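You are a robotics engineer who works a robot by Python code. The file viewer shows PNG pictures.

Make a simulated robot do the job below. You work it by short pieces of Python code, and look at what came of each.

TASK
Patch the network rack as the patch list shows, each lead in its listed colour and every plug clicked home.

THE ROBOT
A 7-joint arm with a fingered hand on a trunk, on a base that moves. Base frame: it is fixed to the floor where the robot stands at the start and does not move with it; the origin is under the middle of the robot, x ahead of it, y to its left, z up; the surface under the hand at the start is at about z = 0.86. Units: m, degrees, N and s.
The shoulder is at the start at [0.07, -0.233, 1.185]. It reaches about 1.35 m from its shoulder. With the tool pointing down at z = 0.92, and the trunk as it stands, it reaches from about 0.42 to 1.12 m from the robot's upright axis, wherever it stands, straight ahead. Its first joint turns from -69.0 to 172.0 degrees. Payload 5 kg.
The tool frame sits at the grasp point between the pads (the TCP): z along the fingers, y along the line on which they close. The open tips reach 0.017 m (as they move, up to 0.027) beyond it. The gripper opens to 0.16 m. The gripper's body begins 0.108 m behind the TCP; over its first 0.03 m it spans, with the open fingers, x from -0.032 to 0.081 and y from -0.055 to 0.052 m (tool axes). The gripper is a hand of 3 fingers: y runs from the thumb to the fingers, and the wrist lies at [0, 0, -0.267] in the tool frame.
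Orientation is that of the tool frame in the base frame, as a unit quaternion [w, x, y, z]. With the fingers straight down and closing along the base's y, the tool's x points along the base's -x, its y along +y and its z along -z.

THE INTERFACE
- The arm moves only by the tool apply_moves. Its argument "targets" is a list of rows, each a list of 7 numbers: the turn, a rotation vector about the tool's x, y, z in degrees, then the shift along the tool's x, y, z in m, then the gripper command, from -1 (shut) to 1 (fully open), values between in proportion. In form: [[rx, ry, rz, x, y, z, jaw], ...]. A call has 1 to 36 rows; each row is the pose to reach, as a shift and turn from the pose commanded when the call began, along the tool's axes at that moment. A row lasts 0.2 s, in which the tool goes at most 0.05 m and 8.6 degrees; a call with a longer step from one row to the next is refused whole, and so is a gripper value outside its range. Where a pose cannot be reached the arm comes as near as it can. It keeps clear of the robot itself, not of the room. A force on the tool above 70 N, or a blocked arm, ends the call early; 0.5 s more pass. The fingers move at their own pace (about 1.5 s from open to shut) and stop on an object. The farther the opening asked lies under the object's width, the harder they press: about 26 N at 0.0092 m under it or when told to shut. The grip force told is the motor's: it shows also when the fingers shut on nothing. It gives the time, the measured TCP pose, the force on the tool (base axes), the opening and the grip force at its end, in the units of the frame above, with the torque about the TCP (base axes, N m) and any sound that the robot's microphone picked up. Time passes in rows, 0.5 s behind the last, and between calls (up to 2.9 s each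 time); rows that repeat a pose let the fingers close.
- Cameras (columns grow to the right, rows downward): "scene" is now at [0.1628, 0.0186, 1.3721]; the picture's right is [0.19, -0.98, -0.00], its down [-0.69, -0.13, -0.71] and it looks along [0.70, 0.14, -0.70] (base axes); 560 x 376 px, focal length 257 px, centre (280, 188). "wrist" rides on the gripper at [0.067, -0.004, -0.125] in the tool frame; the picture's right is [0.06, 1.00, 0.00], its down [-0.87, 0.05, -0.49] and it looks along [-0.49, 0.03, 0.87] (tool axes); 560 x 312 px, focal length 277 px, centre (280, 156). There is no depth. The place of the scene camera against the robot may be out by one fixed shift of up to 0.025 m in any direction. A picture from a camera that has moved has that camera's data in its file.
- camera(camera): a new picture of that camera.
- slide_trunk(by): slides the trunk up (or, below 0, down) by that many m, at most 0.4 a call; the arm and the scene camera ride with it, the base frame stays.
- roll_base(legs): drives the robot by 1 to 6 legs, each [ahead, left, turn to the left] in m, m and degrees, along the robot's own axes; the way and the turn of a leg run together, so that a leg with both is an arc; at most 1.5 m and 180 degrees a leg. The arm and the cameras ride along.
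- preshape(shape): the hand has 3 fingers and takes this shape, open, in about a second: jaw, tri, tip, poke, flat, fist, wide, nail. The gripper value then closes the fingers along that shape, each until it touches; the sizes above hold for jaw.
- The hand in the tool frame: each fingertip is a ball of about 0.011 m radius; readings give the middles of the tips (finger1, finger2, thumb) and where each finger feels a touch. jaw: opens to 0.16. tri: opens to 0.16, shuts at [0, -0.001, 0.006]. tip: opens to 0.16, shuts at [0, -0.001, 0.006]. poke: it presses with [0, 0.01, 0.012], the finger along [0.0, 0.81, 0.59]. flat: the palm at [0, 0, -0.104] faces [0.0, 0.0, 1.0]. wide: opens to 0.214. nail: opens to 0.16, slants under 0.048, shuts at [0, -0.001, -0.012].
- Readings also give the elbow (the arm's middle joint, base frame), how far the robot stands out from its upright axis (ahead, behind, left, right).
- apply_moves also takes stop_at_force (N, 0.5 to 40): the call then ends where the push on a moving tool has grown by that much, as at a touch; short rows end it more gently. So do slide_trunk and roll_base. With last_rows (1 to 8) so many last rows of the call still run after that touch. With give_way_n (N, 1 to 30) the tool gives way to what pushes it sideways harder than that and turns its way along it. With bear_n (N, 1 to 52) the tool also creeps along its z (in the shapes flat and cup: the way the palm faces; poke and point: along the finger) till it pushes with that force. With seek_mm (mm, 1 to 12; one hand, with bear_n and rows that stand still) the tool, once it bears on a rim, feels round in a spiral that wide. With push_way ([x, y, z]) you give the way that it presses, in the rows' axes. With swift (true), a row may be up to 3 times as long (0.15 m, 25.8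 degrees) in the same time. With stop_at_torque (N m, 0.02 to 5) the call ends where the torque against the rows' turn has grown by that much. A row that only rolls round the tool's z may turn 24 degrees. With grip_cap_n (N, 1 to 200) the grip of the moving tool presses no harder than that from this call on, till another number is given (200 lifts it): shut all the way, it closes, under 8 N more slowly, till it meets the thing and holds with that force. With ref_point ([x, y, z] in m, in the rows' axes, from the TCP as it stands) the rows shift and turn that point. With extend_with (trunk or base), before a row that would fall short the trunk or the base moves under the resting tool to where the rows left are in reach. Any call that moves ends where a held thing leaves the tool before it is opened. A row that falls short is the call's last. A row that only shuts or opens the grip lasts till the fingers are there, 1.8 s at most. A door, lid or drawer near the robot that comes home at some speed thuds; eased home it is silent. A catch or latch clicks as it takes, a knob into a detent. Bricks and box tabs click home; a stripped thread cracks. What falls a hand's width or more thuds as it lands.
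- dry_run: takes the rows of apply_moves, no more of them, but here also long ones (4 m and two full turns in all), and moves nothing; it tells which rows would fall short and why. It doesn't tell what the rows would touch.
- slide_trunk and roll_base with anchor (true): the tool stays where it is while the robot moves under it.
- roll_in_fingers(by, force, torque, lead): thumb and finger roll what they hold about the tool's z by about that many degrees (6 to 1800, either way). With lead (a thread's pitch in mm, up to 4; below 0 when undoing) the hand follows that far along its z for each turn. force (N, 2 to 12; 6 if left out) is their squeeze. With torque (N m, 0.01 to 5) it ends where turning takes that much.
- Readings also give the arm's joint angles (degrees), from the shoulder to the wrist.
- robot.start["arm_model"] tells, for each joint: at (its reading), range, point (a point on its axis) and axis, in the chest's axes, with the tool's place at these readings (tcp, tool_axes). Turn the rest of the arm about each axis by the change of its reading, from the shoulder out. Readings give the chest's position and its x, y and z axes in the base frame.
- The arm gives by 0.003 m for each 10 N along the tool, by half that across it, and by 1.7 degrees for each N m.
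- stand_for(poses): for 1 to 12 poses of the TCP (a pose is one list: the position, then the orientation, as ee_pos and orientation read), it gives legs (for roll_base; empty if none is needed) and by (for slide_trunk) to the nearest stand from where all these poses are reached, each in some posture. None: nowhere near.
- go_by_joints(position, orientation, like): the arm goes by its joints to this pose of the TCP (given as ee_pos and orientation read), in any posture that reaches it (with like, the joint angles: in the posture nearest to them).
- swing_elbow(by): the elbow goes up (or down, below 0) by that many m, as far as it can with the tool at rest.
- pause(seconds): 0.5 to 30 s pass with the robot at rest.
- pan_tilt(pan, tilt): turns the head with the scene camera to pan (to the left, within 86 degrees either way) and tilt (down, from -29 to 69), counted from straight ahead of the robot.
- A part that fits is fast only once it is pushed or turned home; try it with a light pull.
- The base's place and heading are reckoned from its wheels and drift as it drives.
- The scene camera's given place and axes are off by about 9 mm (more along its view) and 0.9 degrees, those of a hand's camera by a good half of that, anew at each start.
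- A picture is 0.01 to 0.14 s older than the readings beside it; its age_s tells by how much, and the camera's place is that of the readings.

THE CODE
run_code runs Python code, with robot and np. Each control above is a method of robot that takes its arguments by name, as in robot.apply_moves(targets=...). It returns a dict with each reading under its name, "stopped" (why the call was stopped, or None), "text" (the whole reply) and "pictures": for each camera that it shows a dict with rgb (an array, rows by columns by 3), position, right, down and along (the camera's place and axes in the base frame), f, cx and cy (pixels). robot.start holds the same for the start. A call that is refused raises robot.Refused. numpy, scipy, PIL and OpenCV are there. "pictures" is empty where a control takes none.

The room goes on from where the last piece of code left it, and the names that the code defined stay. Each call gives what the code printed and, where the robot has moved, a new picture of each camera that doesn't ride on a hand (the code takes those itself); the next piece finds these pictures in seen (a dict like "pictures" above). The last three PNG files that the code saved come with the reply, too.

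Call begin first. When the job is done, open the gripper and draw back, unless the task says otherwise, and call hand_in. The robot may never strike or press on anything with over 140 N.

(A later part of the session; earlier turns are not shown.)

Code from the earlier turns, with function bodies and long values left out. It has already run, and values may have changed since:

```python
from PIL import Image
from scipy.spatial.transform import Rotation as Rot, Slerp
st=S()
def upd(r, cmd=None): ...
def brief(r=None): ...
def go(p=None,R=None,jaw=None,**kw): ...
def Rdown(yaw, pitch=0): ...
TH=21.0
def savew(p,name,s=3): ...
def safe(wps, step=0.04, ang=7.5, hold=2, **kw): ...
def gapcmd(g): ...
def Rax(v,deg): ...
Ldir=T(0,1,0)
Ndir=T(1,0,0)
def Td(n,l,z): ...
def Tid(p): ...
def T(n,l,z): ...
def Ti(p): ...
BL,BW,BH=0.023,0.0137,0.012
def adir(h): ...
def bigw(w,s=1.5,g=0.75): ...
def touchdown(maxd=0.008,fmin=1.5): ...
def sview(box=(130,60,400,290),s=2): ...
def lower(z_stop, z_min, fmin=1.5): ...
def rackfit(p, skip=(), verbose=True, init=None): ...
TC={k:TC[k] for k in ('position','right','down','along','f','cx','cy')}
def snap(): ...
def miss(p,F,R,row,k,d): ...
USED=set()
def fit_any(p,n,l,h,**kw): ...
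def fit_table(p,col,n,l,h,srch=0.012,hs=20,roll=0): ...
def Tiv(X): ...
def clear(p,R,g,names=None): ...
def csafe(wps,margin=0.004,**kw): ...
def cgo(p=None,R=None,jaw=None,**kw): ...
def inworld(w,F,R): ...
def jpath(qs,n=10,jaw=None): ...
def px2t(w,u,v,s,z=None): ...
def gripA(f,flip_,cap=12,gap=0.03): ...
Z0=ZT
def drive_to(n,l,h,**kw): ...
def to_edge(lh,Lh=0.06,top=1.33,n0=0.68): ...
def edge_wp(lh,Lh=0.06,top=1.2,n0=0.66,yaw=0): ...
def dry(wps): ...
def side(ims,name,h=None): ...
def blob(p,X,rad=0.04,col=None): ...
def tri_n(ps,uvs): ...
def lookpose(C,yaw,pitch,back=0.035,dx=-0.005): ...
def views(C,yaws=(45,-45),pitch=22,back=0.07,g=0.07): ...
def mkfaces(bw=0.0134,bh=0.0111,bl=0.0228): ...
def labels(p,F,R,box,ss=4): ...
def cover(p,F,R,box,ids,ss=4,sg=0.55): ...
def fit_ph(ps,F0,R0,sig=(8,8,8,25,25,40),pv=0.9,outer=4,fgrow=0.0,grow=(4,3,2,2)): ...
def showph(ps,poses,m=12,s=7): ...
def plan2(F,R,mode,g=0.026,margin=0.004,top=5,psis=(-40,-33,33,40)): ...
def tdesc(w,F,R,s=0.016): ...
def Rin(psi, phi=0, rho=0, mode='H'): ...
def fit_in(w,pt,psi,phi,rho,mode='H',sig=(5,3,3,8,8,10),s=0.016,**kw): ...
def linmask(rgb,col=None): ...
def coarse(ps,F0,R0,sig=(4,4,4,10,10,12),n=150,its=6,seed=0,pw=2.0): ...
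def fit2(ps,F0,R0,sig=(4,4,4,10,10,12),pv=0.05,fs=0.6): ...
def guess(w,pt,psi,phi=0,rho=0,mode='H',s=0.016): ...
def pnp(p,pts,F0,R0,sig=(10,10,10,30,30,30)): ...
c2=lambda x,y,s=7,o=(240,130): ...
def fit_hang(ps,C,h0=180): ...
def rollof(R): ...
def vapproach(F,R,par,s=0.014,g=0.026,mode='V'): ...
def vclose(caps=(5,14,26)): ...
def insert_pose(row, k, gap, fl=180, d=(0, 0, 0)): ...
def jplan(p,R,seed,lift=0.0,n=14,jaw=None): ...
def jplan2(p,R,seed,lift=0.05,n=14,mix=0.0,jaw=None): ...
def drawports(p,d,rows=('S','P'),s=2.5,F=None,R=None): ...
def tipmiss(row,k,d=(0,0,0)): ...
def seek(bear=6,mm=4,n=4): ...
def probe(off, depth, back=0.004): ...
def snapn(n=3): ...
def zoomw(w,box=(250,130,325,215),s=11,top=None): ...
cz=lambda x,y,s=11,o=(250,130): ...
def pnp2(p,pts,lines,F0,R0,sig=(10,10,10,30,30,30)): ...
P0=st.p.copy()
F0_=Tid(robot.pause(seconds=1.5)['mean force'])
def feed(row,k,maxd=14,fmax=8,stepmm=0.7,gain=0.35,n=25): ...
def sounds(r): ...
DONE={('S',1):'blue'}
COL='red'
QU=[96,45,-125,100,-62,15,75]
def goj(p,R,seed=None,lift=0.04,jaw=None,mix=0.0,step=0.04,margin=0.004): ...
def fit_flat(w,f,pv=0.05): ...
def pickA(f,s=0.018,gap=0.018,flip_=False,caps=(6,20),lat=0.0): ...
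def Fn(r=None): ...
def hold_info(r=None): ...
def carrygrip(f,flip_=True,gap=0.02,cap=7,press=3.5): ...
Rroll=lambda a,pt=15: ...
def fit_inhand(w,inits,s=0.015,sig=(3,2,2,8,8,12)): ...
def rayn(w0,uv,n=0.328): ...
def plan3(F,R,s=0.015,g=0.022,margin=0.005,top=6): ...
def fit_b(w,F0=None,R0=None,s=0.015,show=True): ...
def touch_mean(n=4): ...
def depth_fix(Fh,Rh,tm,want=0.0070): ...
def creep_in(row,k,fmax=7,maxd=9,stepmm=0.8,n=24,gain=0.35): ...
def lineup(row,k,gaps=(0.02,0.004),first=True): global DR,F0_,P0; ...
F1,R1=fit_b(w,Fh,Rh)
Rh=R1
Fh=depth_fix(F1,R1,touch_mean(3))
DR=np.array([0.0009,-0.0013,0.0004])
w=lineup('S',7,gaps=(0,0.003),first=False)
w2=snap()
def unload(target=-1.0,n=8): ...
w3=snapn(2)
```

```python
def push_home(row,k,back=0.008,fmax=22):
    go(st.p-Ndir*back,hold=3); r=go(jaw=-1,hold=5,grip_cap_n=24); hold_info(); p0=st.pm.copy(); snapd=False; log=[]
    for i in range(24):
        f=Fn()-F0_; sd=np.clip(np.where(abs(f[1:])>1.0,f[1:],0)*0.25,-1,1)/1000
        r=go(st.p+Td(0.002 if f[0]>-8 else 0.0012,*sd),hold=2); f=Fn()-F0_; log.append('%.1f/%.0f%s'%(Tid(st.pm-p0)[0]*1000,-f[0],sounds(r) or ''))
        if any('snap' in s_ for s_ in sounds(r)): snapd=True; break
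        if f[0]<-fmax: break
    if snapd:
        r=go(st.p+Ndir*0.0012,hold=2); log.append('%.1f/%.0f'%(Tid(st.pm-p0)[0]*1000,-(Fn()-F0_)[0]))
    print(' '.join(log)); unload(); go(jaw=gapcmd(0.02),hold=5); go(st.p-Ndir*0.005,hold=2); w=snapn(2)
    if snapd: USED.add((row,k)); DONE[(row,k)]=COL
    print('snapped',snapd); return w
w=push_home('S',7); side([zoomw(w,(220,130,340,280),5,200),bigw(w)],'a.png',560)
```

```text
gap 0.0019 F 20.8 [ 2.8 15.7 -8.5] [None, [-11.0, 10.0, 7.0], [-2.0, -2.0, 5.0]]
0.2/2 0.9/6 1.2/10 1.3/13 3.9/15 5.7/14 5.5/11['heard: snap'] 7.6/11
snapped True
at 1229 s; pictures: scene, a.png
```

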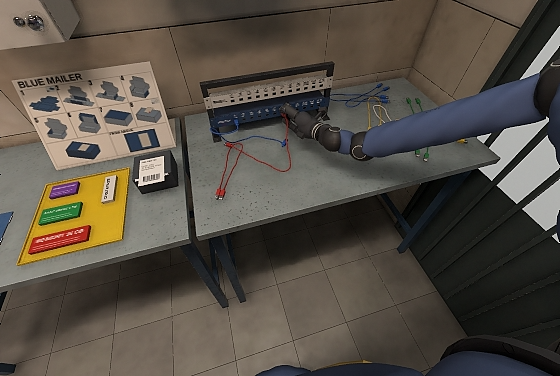

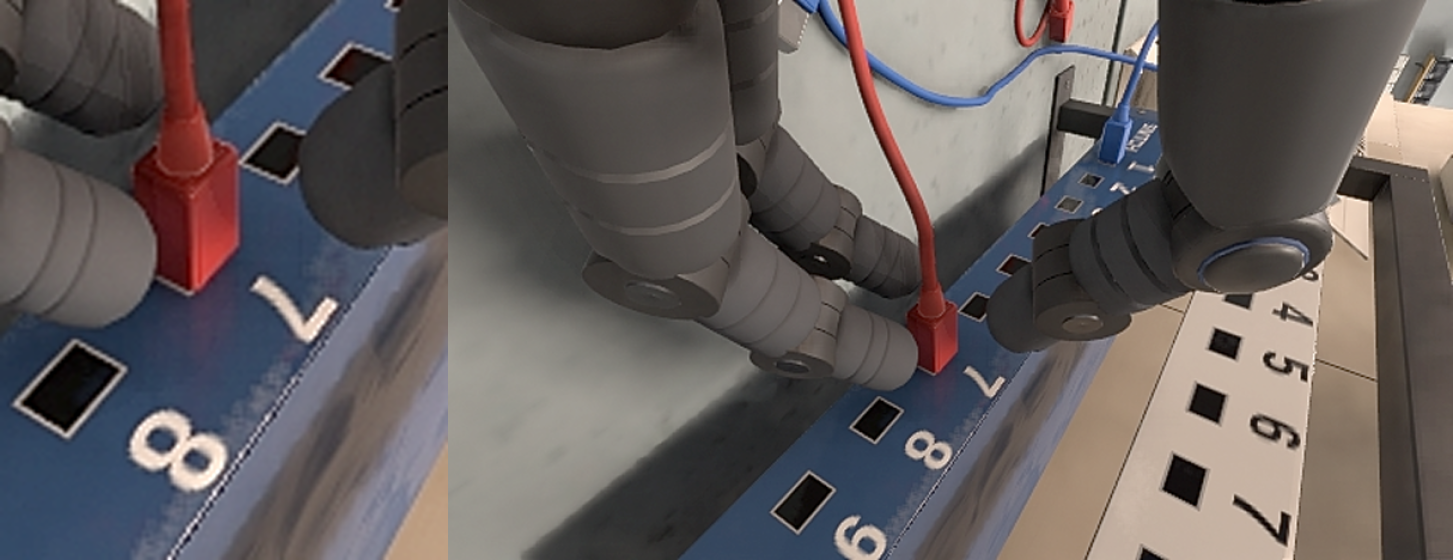

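```python
def leave():
    go(jaw=gapcmd(0.028),hold=1); go(st.p-st.R.apply([0,0,0.02])-Ldir*0.022,step=0.01); w=snap()
    go(st.p-st.R.apply([0,0,0.03])-Ldir*0.02+[0,0,0.02],step=0.015); go(st.p+[0,0,0.07]-Ndir*0.03,hold=2); return w
leave()
goj(T(0.58,-0.25,1.15),Rax(Ndir,-20)*Rdown(TH-70),QU[:6]+[140],jaw=gapcmd(0.14),lift=0.02); brief(); print(Ti(st.r['elbow'])); w=snap(); savew(w,'a.png',2.7)
Image.fromarray(sview((180,60,500,260),4.8)).save('b.png')
```

```text
t 1245.5 p [0.6021, -0.061, 1.1493] F [0.2, 0.6, 0.3] M [-0.02, 0.0, -0.02] gap 0.1404 gf 0.1 J [128.9, 42.3, -139.4, 95.0, -81.3, 11.0, 111.9] stop None ['mean force: [0.29, 0.22, 0.34]', "joints allow a turn about the tool's z of: [60.0, -280.0]", 'stops so far: 1']
[ 0.2151 -0.3198  1.6235]
at 1245 s; pictures: scene, a.png, b.png
```

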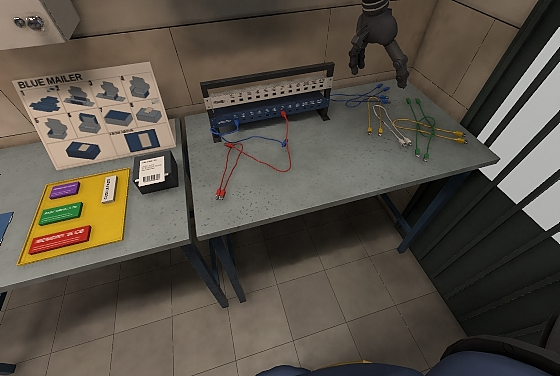

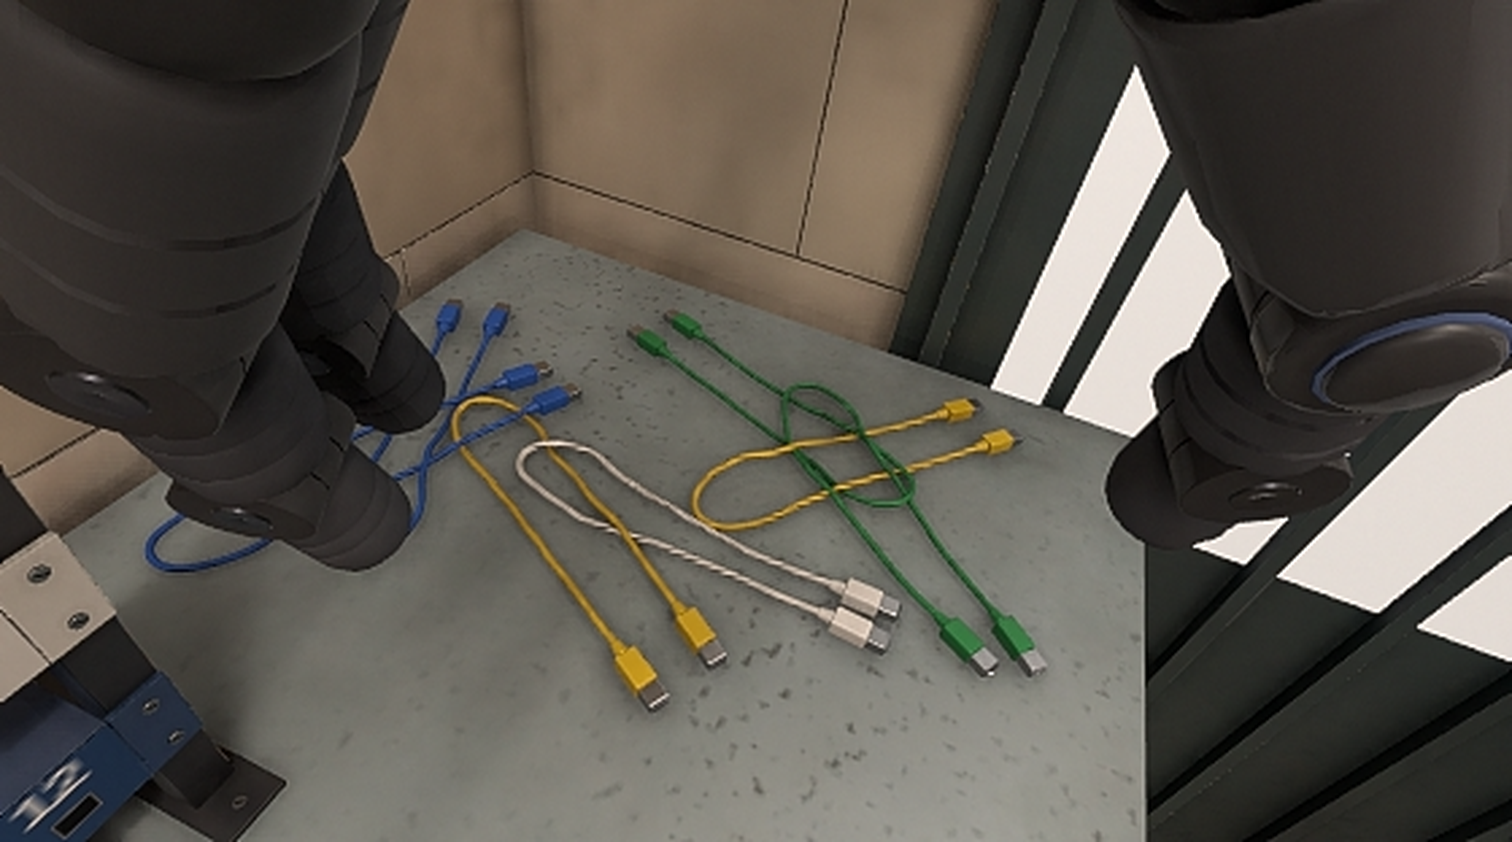

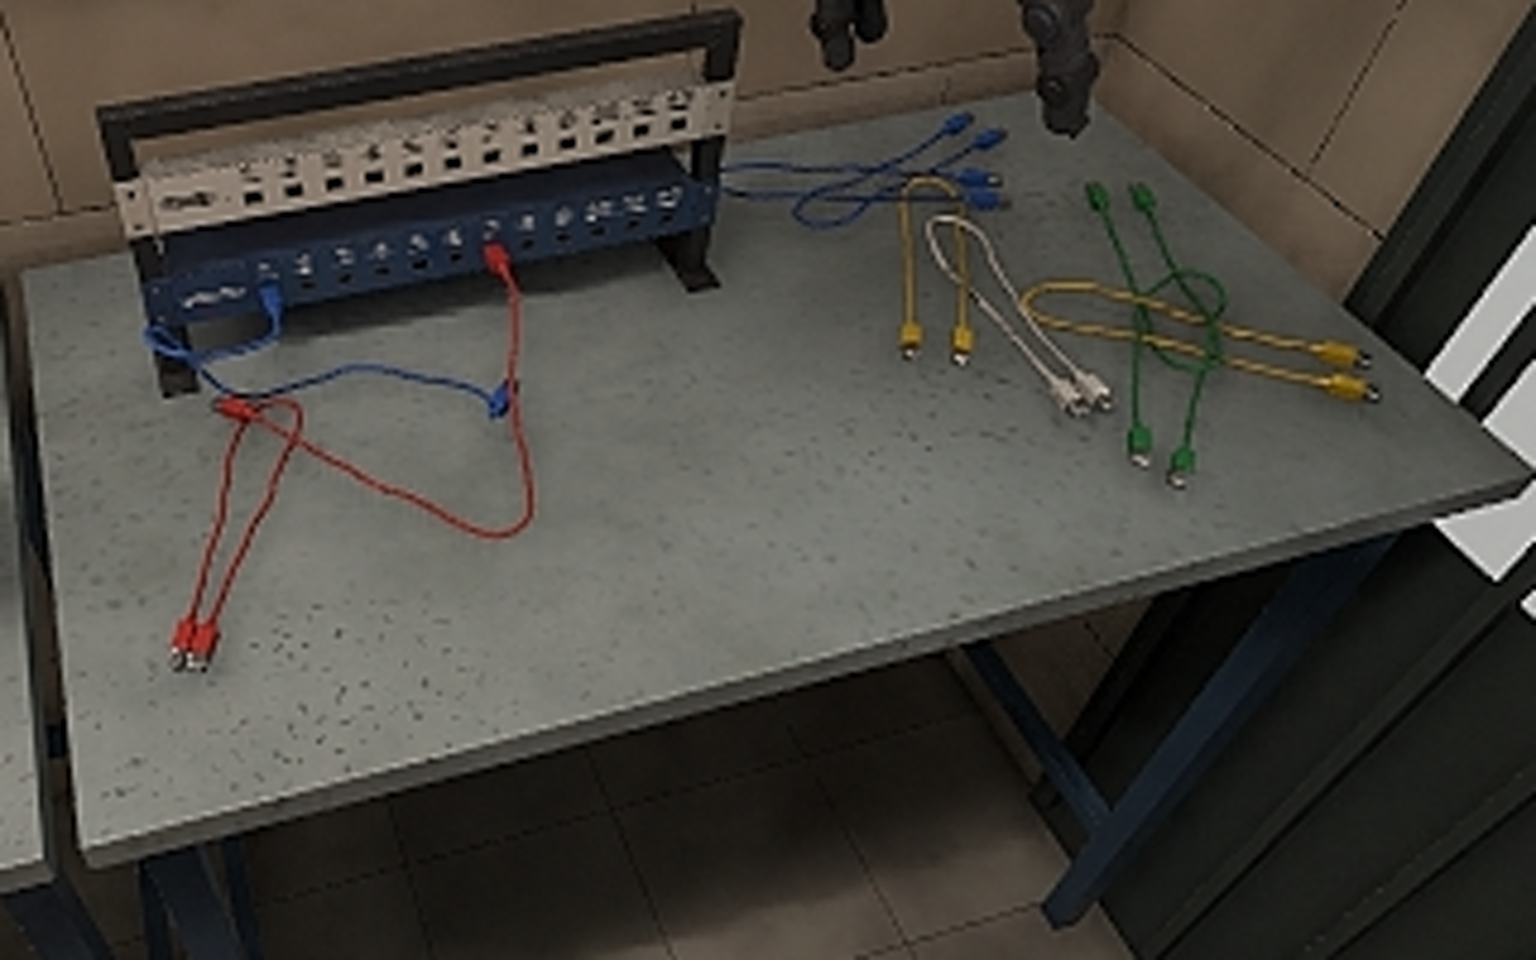

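```python
COL='green'; WP=w
def pp(w,front,rear,s):
    a=px2t(w,*front,s); b=px2t(w,*rear,s); return (round(a[0],4),round(a[1],4),round(np.degrees(np.arctan2(*(a-b)[[1,0]])),1))
g1=pp(w,(974,653),(947,622),2.7); g2=pp(w,(1024,652),(1000,618),2.7); print(g1,g2)
print('blue',pp(w,(568,395),(533,407),2.7),pp(w,(537,372),(505,381),2.7),pp(w,(501,312),(491,334),2.7),'yel',pp(w,(646,684),(622,650),2.7),pp(w,(707,643),(683,610),2.7),'white',pp(w,(868,636),(835,619),2.7),'g2',pp(w,(640,335),(663,352),2.7),'y2',pp(w,(1012,438),(983,446),2.7))
wp=[(T(0.5,-0.38,1.05),Rdown(TH-20),gapcmd(0.04)),(T(0.47,-0.47,0.97),Rdown(TH),gapcmd(0.03))]; print(dry(wp)[:200])
csafe(wp,step=0.03); brief(); print(Ti(st.r['elbow'])); w=snap(); savew(w,'a.png',2)
```

```text
(np.float64(0.472), np.float64(-0.4411), np.float64(144.2)) (np.float64(0.4433), np.float64(-0.4563), np.float64(134.2))
blue (np.float64(0.8033), np.float64(-0.5194), np.float64(-120.1)) (np.float64(0.8384), np.float64(-0.5306), np.float64(-122.9)) (np.float64(0.9093), np.float64(-0.5824), np.float64(-68.0)) yel (np.float64(0.6379), np.float64(-0.3369), np.float64(150.8)) (np.float64(0.6187), np.float64(-0.3747), np.float64(148.5)) white (np.float64(0.5342), np.float64(-0.4226), np.float64(174.6)) g2 (np.float64(0.7945), np.float64(-0.6169), np.float64(-21.3)) y2 (np.float64(0.476), np.float64(-0.6548), np.float64(-132.3))
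every row is in reach
fingertips at the last pose, as now bent (base frame): [[0.535, -0.236, 0.961], [0.563, -0.224, 0.962], [0.606, -0.382, 0.963]]
t 1249.7 p [0.5774, -0.3057, 0.9697] F [0.1, 0.4, -0.2] M [-0.05, 0.0, -0.01] gap 0.0312 gf 0.0 J [118.6, 72.2, -133.3, 86.3, -74.3, 9.2, 13.2] stop None ['mean force: [0.18, -0.33, -0.29]', "joints allow a turn about the tool's z of: [160.0, -180.0]", 'stops so far: 1']
[ 0.0493 -0.4881  1.4443]
at 1250 s; pictures: scene, a.png
```

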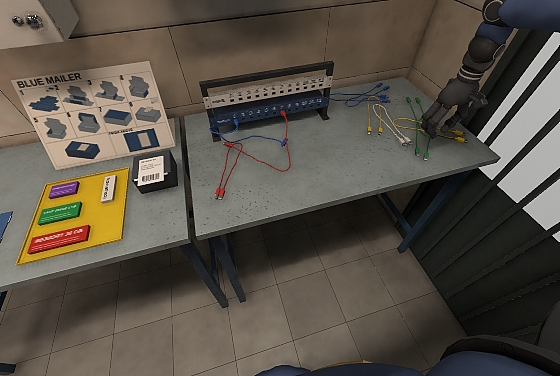

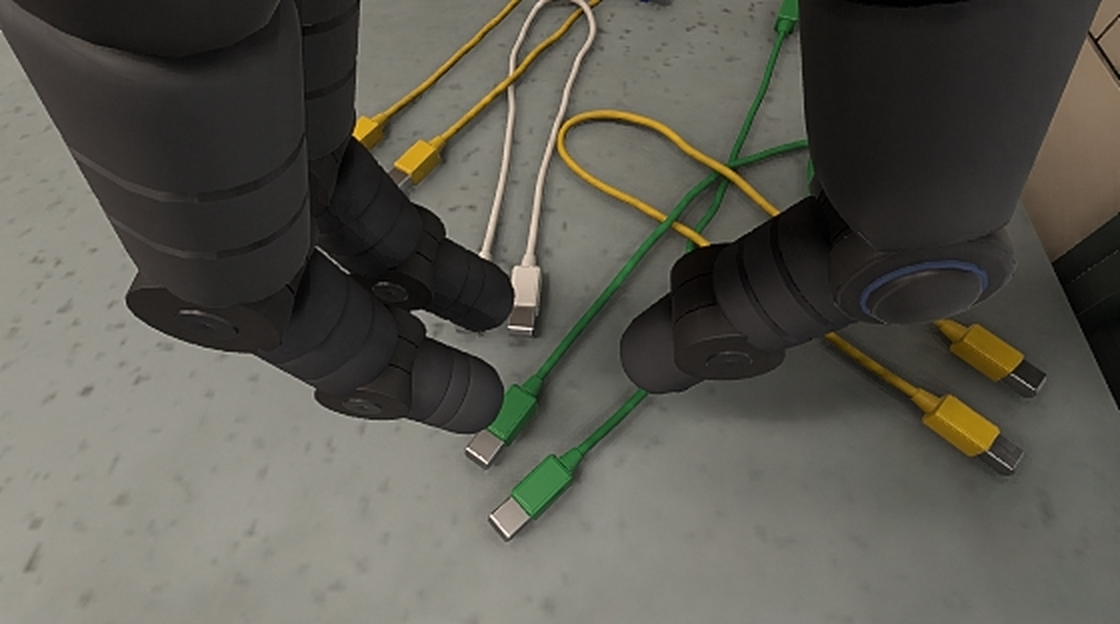

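```python
def yawnow(): return np.degrees(np.arctan2(*(-Tid(st.R.apply([1,0,0])))[[1,0]]))
def turn_to(p,yaw,jaw):
    # upright hand to a yaw, by the way that joint 7 allows
    y0=yawnow(); j7=st.r['joint angles'][6]; c=[yaw+360*k for k in(-2,-1,0,1,2)]; y1=min(c,key=lambda y:abs(j7-(y-y0))); n=int(abs(y1-y0)/60)+1
    return [(st.p+(p-st.p)*(i+1)/n,Rdown(TH+y0+(y1-y0)*(i+1)/n),jaw) for i in range(n)]
def hover(n,l,h,flip_=True,dz=0.06,srch=0.012,hs=20):
    yaw=h+180 if flip_ else h; C=T(n,l,Z0+dz)-adir(h)*BL/2+adir(yaw)*0.010
    wp=turn_to(C+[0,0,max(0,st.p[2]-C[2])*0.5],yaw,gapcmd(0.034)); wp.append((C,wp[-1][1],gapcmd(0.034))); t=dry(wp)
    if not t.startswith('every'): raise RuntimeError(t)
    csafe(wp,hold=3); w=snap(); f=fit_any(w,n,l,h,srch=srch,hs=hs); return w,f
def grab(f,flip_=True,gap=0.018,cap=10,press=3.5,tries=3):
    s=0.0115; tgt=lambda g: T(g[0],g[1],0)-adir(g[2])*s; g=f
    for t in range(tries):
        R=Rdown(TH+(g[2]+180 if flip_ else g[2]))*Rot.from_euler('x',TILT,degrees=True)
        cgo(tgt(g)+[0,0,Z0+0.037],R,jaw=gapcmd(gap),hold=3); w=snap(); g=fit_table(w,COL,*g[:3],srch=0.006,hs=10 if t else 0,roll=g[4])
        dlt=tgt(g)-w['tcp']; dlt[2]=0; print('corr',(Tid(dlt)*1000).round(1),g)
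        if np.linalg.norm(dlt)<0.012: go(st.p+dlt)
        st.p=st.p+[0,0,w['tcp'][2]-st.p[2]]
        lower(Z0+0.022,Z0+0.013); touchdown(0.004,press) if Fn()[2]<press else None
        w1=snap(); z=(w1['tcp'][2]+st.pm[2])/2; tc=st.r.get('touch') or [None]*3
        print('down z %.4f'%z,Fn().round(1),[None if x is None else (np.array(x)*1000).round().tolist() for x in tc])
        if z<Z0+(0.0203 if g[4]==0 else 0.0225): break
        if t==tries-1:
            side([zoomw(w1,(190,110,380,270),5,230)],'a.png'); raise RuntimeError('stands on something')
        go(st.p-[0,0,0.0005],jaw=gapcmd(gap+0.036),hold=5); go(st.p+[0,0,0.02],hold=1); go(jaw=gapcmd(gap),hold=2)
    r=go(jaw=-1,hold=7,grip_cap_n=cap); hold_info()
    r=go(st.p+[0,0,0.02],step=0.005,hold=3); w=snap(); hold_info(); side([zoomw(x,(200,110,370,280),3,230) for x in(w1,w)],'a.png')
    if r['stopped'] or r['finger_gap']<0.0075: raise RuntimeError('poor hold')
    return w
TILT=0
g=pp(w,(524,503),(565,466),2); print(g); w,f=hover(*g); w=grab(f)
```

```text
(np.float64(0.4442), np.float64(-0.4547), np.float64(135.0))
flat (0.4425, -0.4543, 137.0, 785.1, 0) side (0.4424, -0.4534, 135.4, 683.1, 90)
corr [1.7 0.9 0. ] (0.4421, -0.4543, 137.2, 791.5, 0)
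STOPPED: stopped in row 6: the force on the tool changed by as much as was asked; the commanded pose now lies on the row's line, as far along as the tool got
down z 0.8810 [ 0.  -0.2  0.4] [None, [-14.0, 32.0, 9.0], None]
corr [ 0.7 -1.3  0. ] (0.4414, -0.454, 136.3, 851.4, 0)
down z 0.8793 [-0.6  1.4  6.3] [[12.0, 17.0, 20.0], [-21.0, 17.0, 18.0], [-4.0, -22.0, 19.0]]
gap 0.0112 F 9.7 [ 14.   13.7 -17.1] [[13.0, 7.0, 9.0], [-12.0, 6.0, 6.0], [0.0, -12.0, 10.0]]
gap 0.0106 F 10.4 [ 14.   13.7 -17.1] [[12.0, 6.0, 6.0], [-13.0, 7.0, 6.0], [0.0, -8.0, 6.0]]
at 1273 s; pictures: scene, a.png
```

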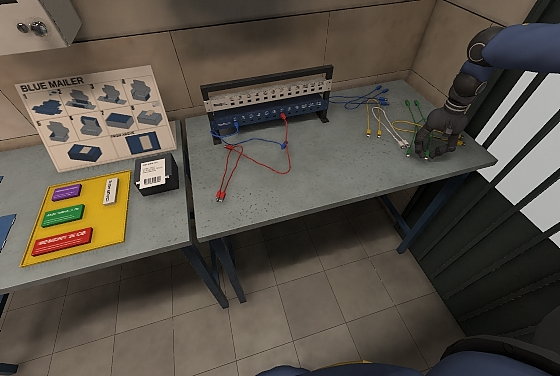

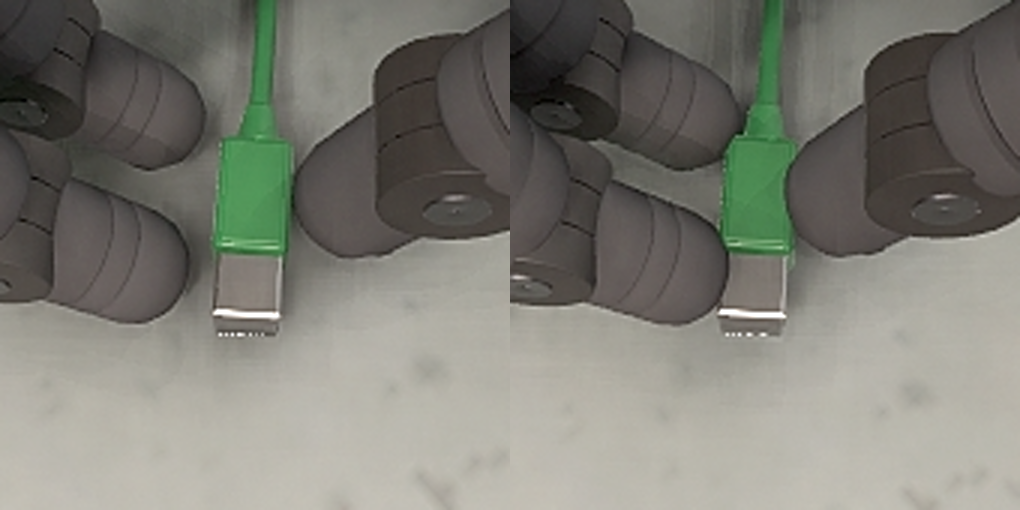

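```python
SV=lambda s=3,box=(190,50,510,260): sview(box,s)
csafe([(T(0.50,-0.42,1.02),st.R,-1),(T(0.60,-0.36,1.2),Rdown(TH-20),-1)],step=0.02); a=SV(2.4); hold_info()
csafe([(T(0.63,-0.2,1.27),Rdown(TH+10),-1),(T(0.63,-0.04,1.27),Rdown(TH+35),-1)],step=0.02); hold_info(); side([a,SV(2.4)],'a.png')
```

```text
gap 0.0112 F 10.5 [ 14.   13.7 -17.1] [[12.0, 6.0, 6.0], [-14.0, 6.0, 7.0], [0.0, -7.0, 6.0]]
Traceback (most recent call last):
  File "code170", line 3, in <module>
    csafe([(T(0.63,-0.2,1.27),Rdown(TH+10),-1),(T(0.63,-0.04,1.27),Rdown(TH+35),-1)],step=0.02); hold_info(); side([a,SV(2.4)],'a.png')
    ~~~~~^^^^^^^^^^^^^^^^^^^^^^^^^^^^^^^^^^^^^^^^^^^^^^^^^^^^^^^^^^^^^^^^^^^^^^^^^^^^^^^^^^^^^^
  File "code62", line 42, in csafe
    return safe(wps,**kw)
  File "code11", line 11, in safe
    if r['stopped']: raise RuntimeError('STOPPED '+r['stopped'])
                     ^^^^^^^^^^^^^^^^^^^^^^^^^^^^^^^^^^^^^^^^^^^
RuntimeError: STOPPED stopped in row 8: the held thing left the tool; the commanded pose is now the measured one
at 1285 s; pictures: scene
```

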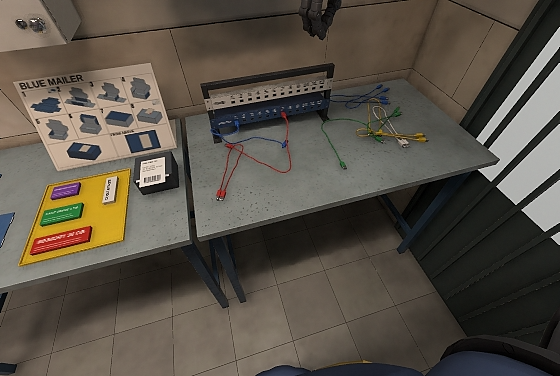

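```python
brief(); side([a,SV(2.4)],'a.png')
csafe([(T(0.52,-0.2,1.12),Rax(Ndir,-10)*Rdown(TH-40),gapcmd(0.15))],hold=3); w=snap(); savew(w,'b.png',2.7)
```

```text
t 1285.0 p [0.5894, 0.1242, 1.2725] F [0.6, -0.2, 0.4] M [0.05, -0.03, 0.02] gap 0.0 gf 6.1 J [131.2, 35.1, -130.5, 86.0, -78.5, 33.3, 13.6] stop stopped in row 8: the held thing left the tool; the commanded pose is now the measured one ["joints allow a turn about the tool's z of: [160.0, -190.0]", 'heard: thud', 'stops so far: 1', 'stopped in row 8: the held thing left the tool; the commanded pose is now the measured one']
at 1289 s; pictures: scene, a.png, b.png
```

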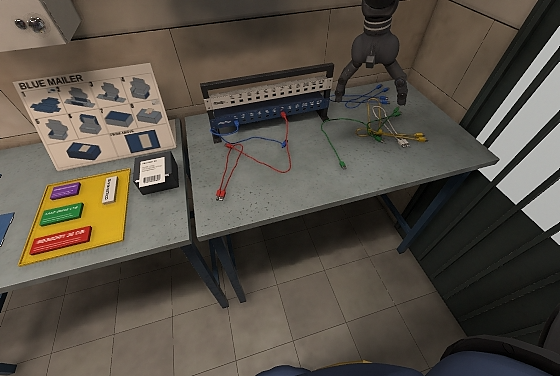

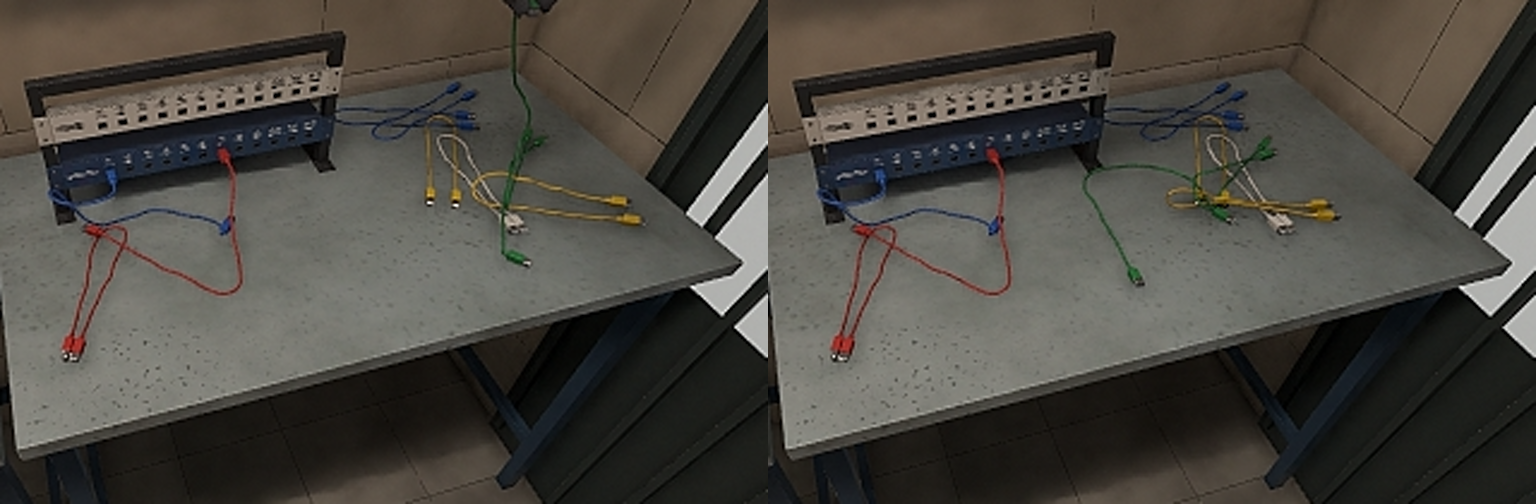

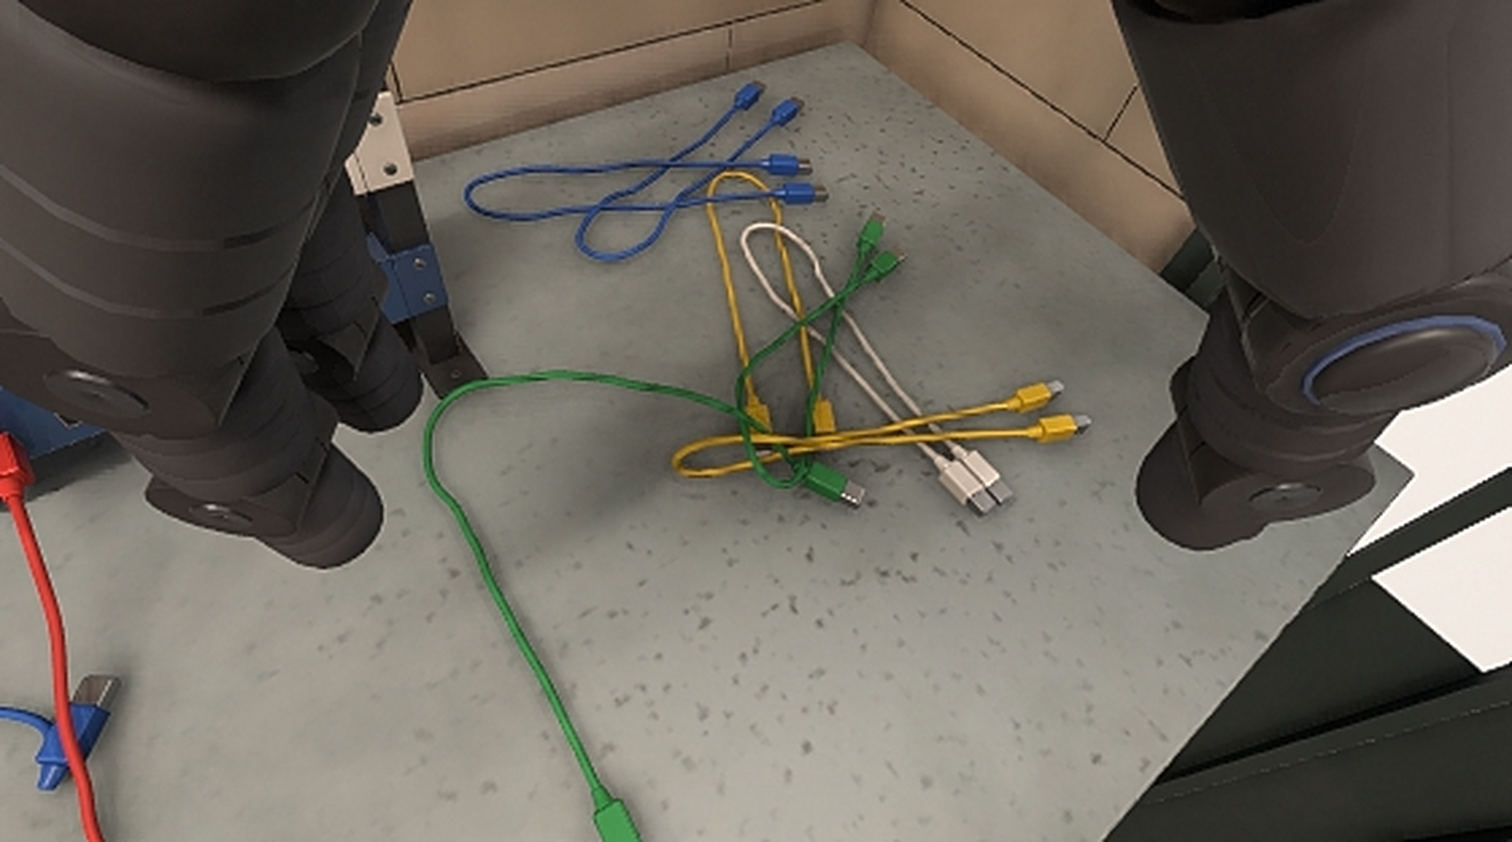

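```python
a_=px2t(w,600,795,2.7); b_=px2t(w,625,840,2.7); h=np.degrees(np.arctan2(*(b_-a_)[[1,0]])); c_=a_+np.r_[np.cos(np.radians(h)),np.sin(np.radians(h)),0]*0.028; print(c_,h)
def shape(s):
    if st.r['shape']!=s: upd(robot.preshape(shape=s),(st.p,st.R)); st.jaw=1
shape('nail'); w,f=hover(c_[0],c_[1],h,srch=0.016,dz=0.05); savew(w,'b.png',2)
```

```text
[ 0.4956 -0.1554  0.8656] 179.0351044319527
flat (0.4926, -0.1539, 176.0, 864.5, 0) side (0.4919, -0.1531, 174.4, 747.6, 90)
at 1294 s; pictures: scene, b.png
```

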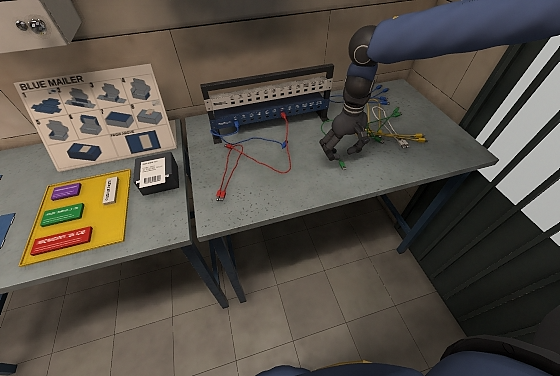

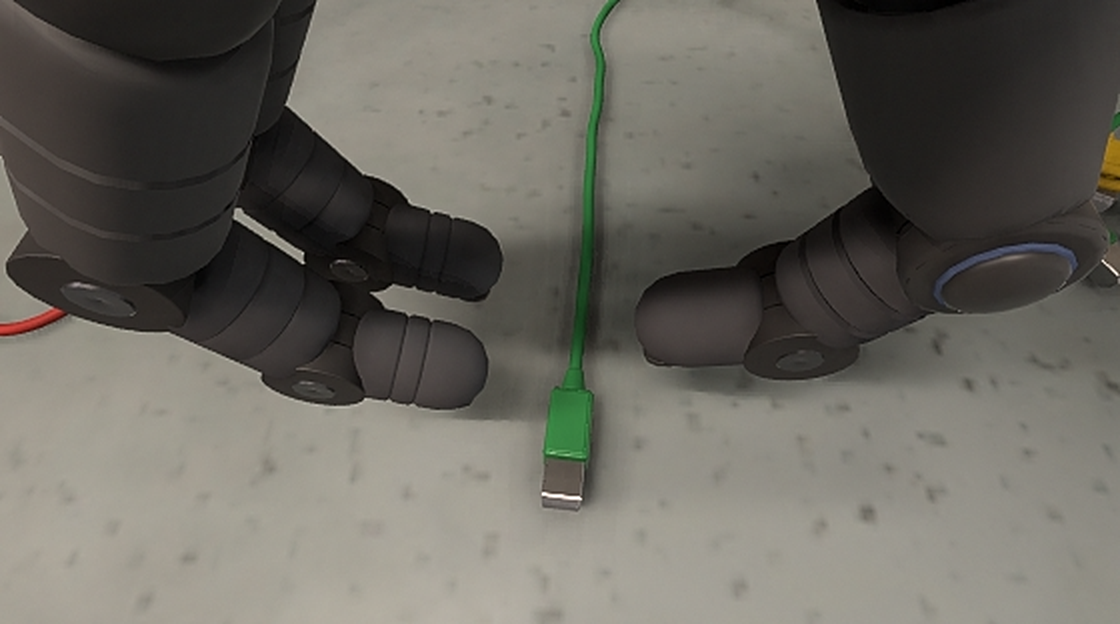

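```python
def grabn(f,flip_=True,gap=0.024,cap=5,s=0.0115):
    tgt=lambda g: T(g[0],g[1],0)-adir(g[2])*s; g=f
    R=Rdown(TH+(g[2]+180 if flip_ else g[2]))
    go(tgt(g)+[0,0,Z0+0.022],R,jaw=gapcmd(gap),hold=3,step=0.015,stop_at_force=4); w=snap(); g=fit_table(w,COL,*g[:3],srch=0.006,hs=0,roll=g[4])
    dlt=tgt(g)-w['tcp']; dlt[2]=0; print('corr',(Tid(dlt)*1000).round(1),g); go(st.p+dlt)
    st.p=st.p+[0,0,w['tcp'][2]-st.p[2]]
    lower(Z0+0.006,Z0-0.005,2.5); w1=snap(); print('down z %.4f'%st.pm[2],Fn().round(1)); hold_info()
    r=upd(robot.apply_moves(targets=[[0,0,0,0,0,0,-1]]*8,grip_cap_n=cap,bear_n=3)); st.jaw=-1; hold_info(); print(st.pm[2],r['fingertips']); w2=snap()
    r=go(st.p+[0,0,0.024],step=0.008,hold=3); w=snap(); hold_info(); side([zoomw(x,(200,110,370,280),3,230) for x in(w1,w2,w)],'a.png'); return w
w=grabn(f)
```

```text
corr [ 0.6 -1.1  0. ] (0.4931, -0.1535, 175.6, 954.8, 0)
down z 0.8576 [-1.3 -0.1  4.3]
gap 0.0239 F 0.1 [ 21.3  21.6 -23.7] [[14.0, 20.0, -2.0], [-16.0, 18.0, -1.0], [0.0, -23.0, -2.0]]
gap 0.0112 F 5.0 [ 14.1  13.7 -17.8] [[12.0, 9.0, -8.0], [-13.0, 8.0, -9.0], [0.0, -11.0, -10.0]]
0.8572 [[0.0152, 0.0141, -0.0114], [-0.0147, 0.0137, -0.0119], [0.0, -0.0178, -0.0137]]
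gap 0.0111 F 4.9 [ 15.2  15.3 -17.8] [[12.0, 7.0, -12.0], [-12.0, 5.0, -13.0], [-0.0, -7.0, -14.0]]
at 1307 s; pictures: scene, a.png
```

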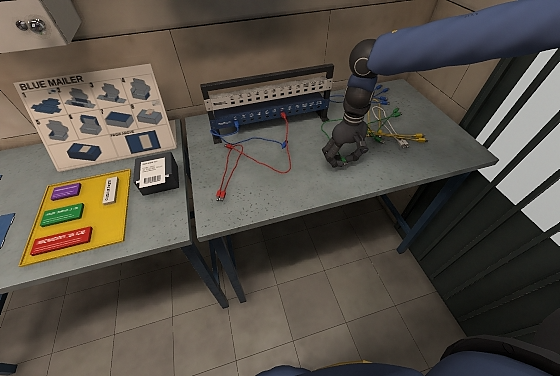

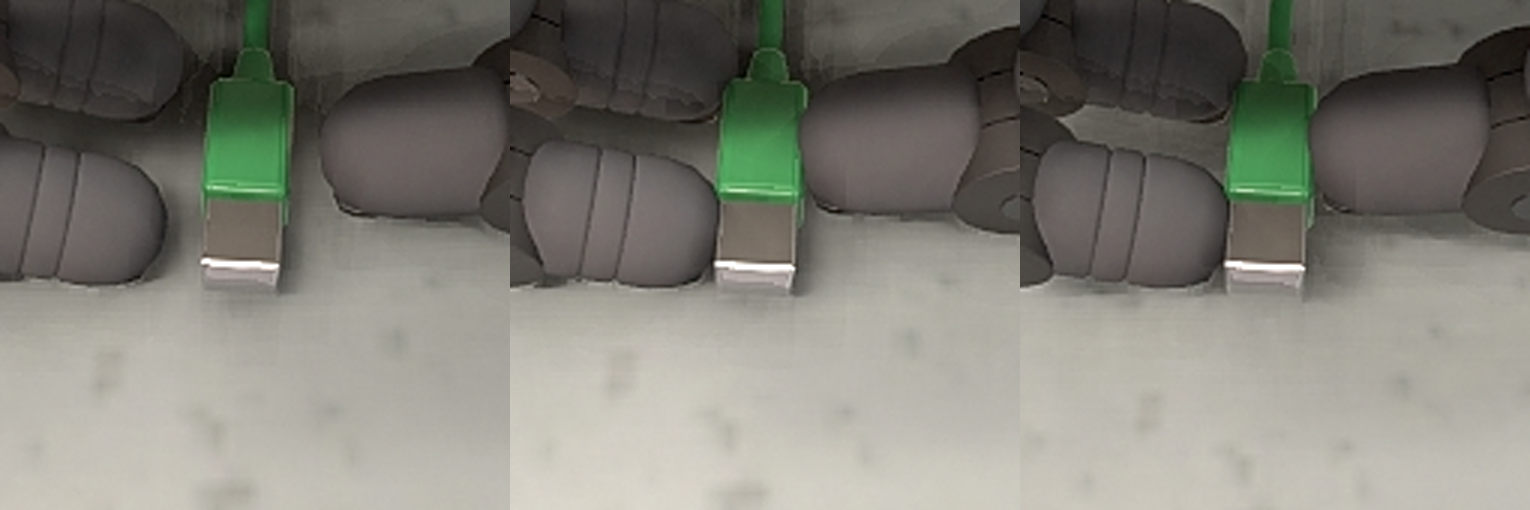

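```python
go(jaw=-1,hold=2,grip_cap_n=8)
safe([(T(0.49,-0.12,0.93),Rdown(TH-30),-1),(T(0.48,0.05,0.94),Rdown(TH-75),-1),(T(0.47,0.17,0.95),Rdown(TH-75),-1)],step=0.02); a=SV(2.4); hold_info(); print(Fn())
safe([(T(0.46,0.30,0.97),Rdown(TH-75),-1)],step=0.012); hold_info(); print(Fn()); side([a,SV(2.4)],'a.png')
```

```text
gap 0.0094 F 7.8 [ 14.2  13.3 -18.4] [[12.0, 6.0, -12.0], [-12.0, 5.0, -12.0], [-0.0, -8.0, -13.0]]
[-0.1648  0.0732 -0.26  ]
gap 0.009 F 7.5 [ 14.2  13.3 -18.4] [[12.0, 6.0, -11.0], [-12.0, 6.0, -12.0], [0.0, -8.0, -12.0]]
[-0.1464 -0.3295 -0.5   ]
at 1317 s; pictures: scene, a.png
```

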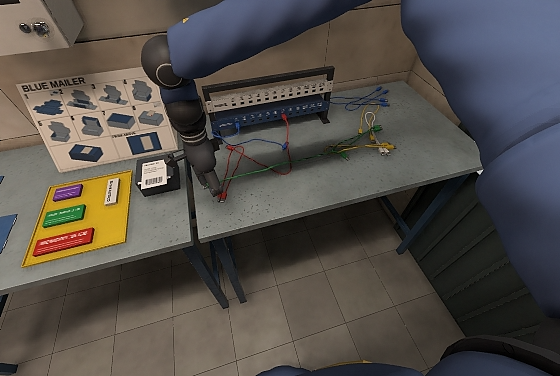

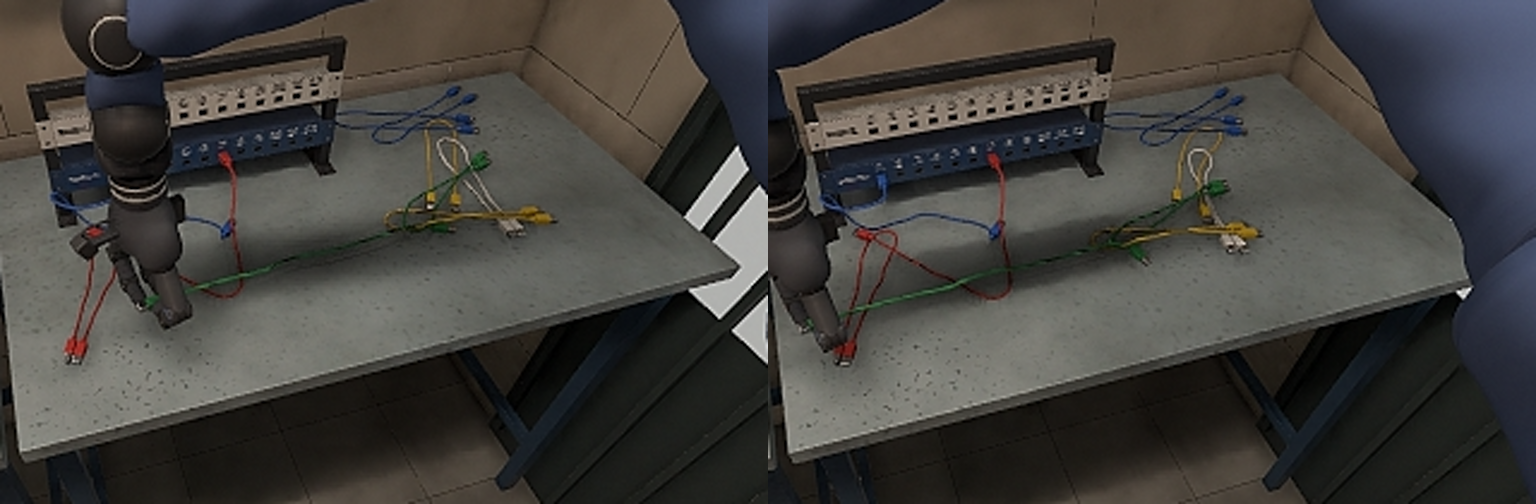

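```python
def putdown(n,l,yaw=None):
    R=st.R if yaw is None else Rdown(TH+yaw); dz=0.0 if st.r['shape']=='nail' else 0.021
    safe([(T(n,l,0.92),R,-1),(T(n,l,Z0+dz+0.012),R,-1)],step=0.02); go(T(n,l,Z0+dz+0.001),step=0.004,stop_at_force=3,hold=1); go(jaw=gapcmd(0.03),hold=5); go(st.p+[0,0,0.06],hold=1)
putdown(0.44,0.17); shape('jaw')
csafe([(T(0.46,-0.05,1.02),Rdown(TH-30),1),(T(0.55,-0.25,0.99),Rdown(TH),1)],hold=3); w=snap(); savew(w,'b.png',2.7)
```

```text
at 1329 s; pictures: scene, b.png
```

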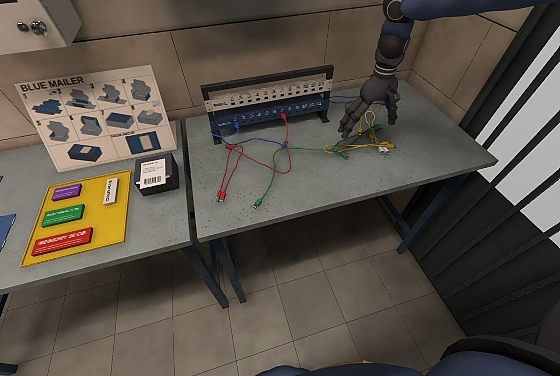

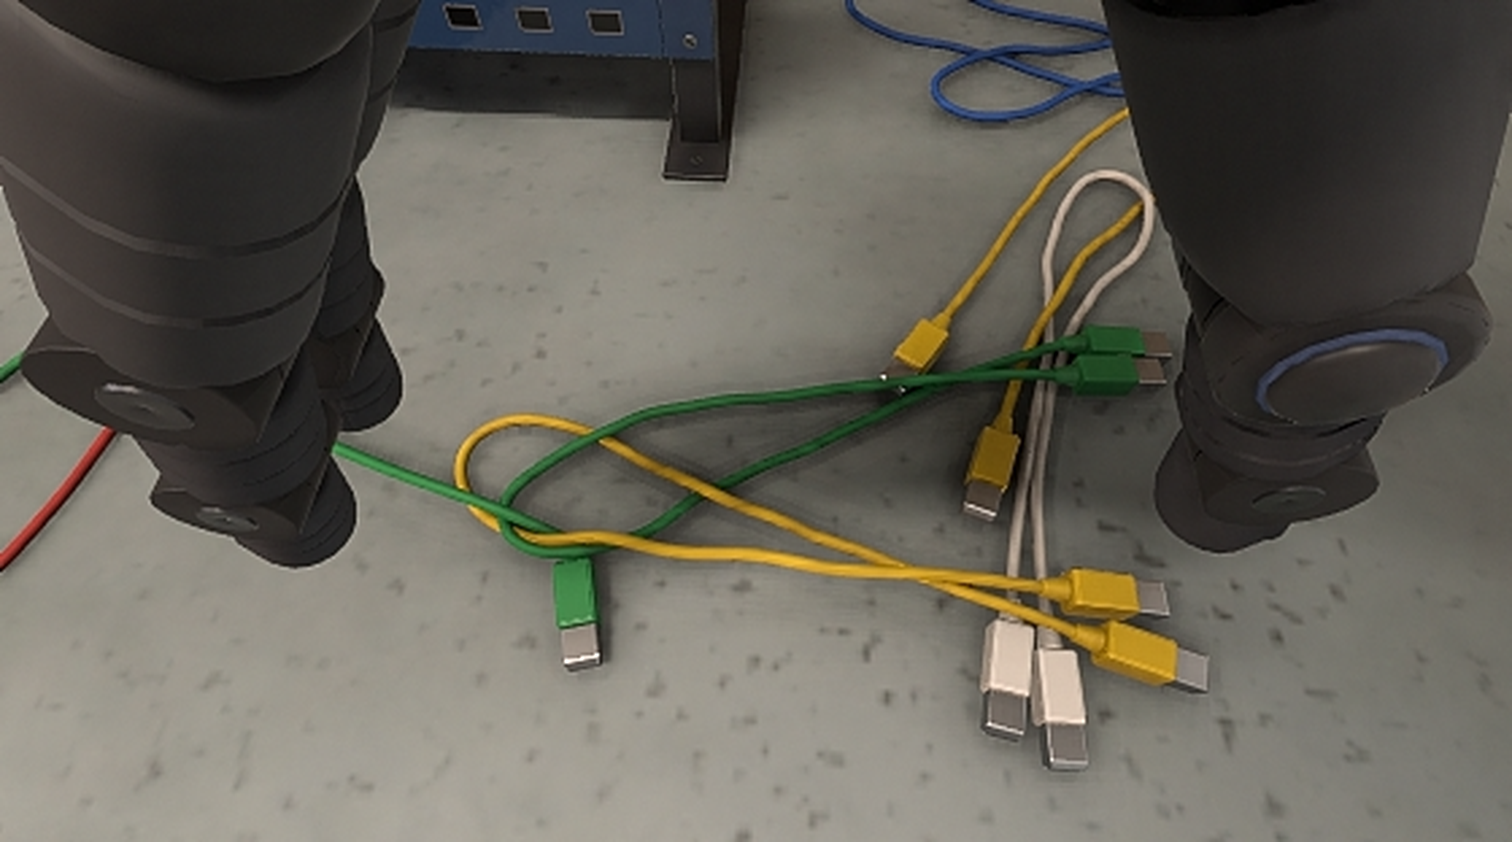

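```python
for nm,uv in dict(Brear=(572,562),Btip=(583,662),cross=(620,545),Yn=(700,553),G2=(670,512),left=(505,515),Yf=(700,490)).items(): print(nm,px2t(w,*uv,2.7,0.866).round(3))
X=px2t(w,630,545,2.7,0.866)
csafe(turn_to(T(X[0],X[1]+0.015,0.93),-90,gapcmd(0.10)),hold=3); w2=snap(); savew(w2,'b.png',2.7); brief()
```

```text
Brear [ 0.566 -0.181  0.866]
Btip [ 0.532 -0.191  0.866]
cross [ 0.573 -0.197  0.866]
Yn [ 0.572 -0.226  0.866]
G2 [ 0.587 -0.214  0.866]
left [ 0.582 -0.154  0.866]
Yf [ 0.597 -0.224  0.866]
t 1333.4 p [0.575, -0.0013, 0.9307] F [-0.3, 0.5, -0.1] M [-0.01, 0.03, 0.03] gap 0.0998 gf 0.3 J [102.3, 52.5, -120.2, 92.6, -69.5, 6.0, 130.1] stop None ['mean force: [-0.01, 0.0, -0.11]', "joints allow a turn about the tool's z of: [40.0, -310.0]", 'stops so far: 1']
at 1333 s; pictures: scene, b.png
```

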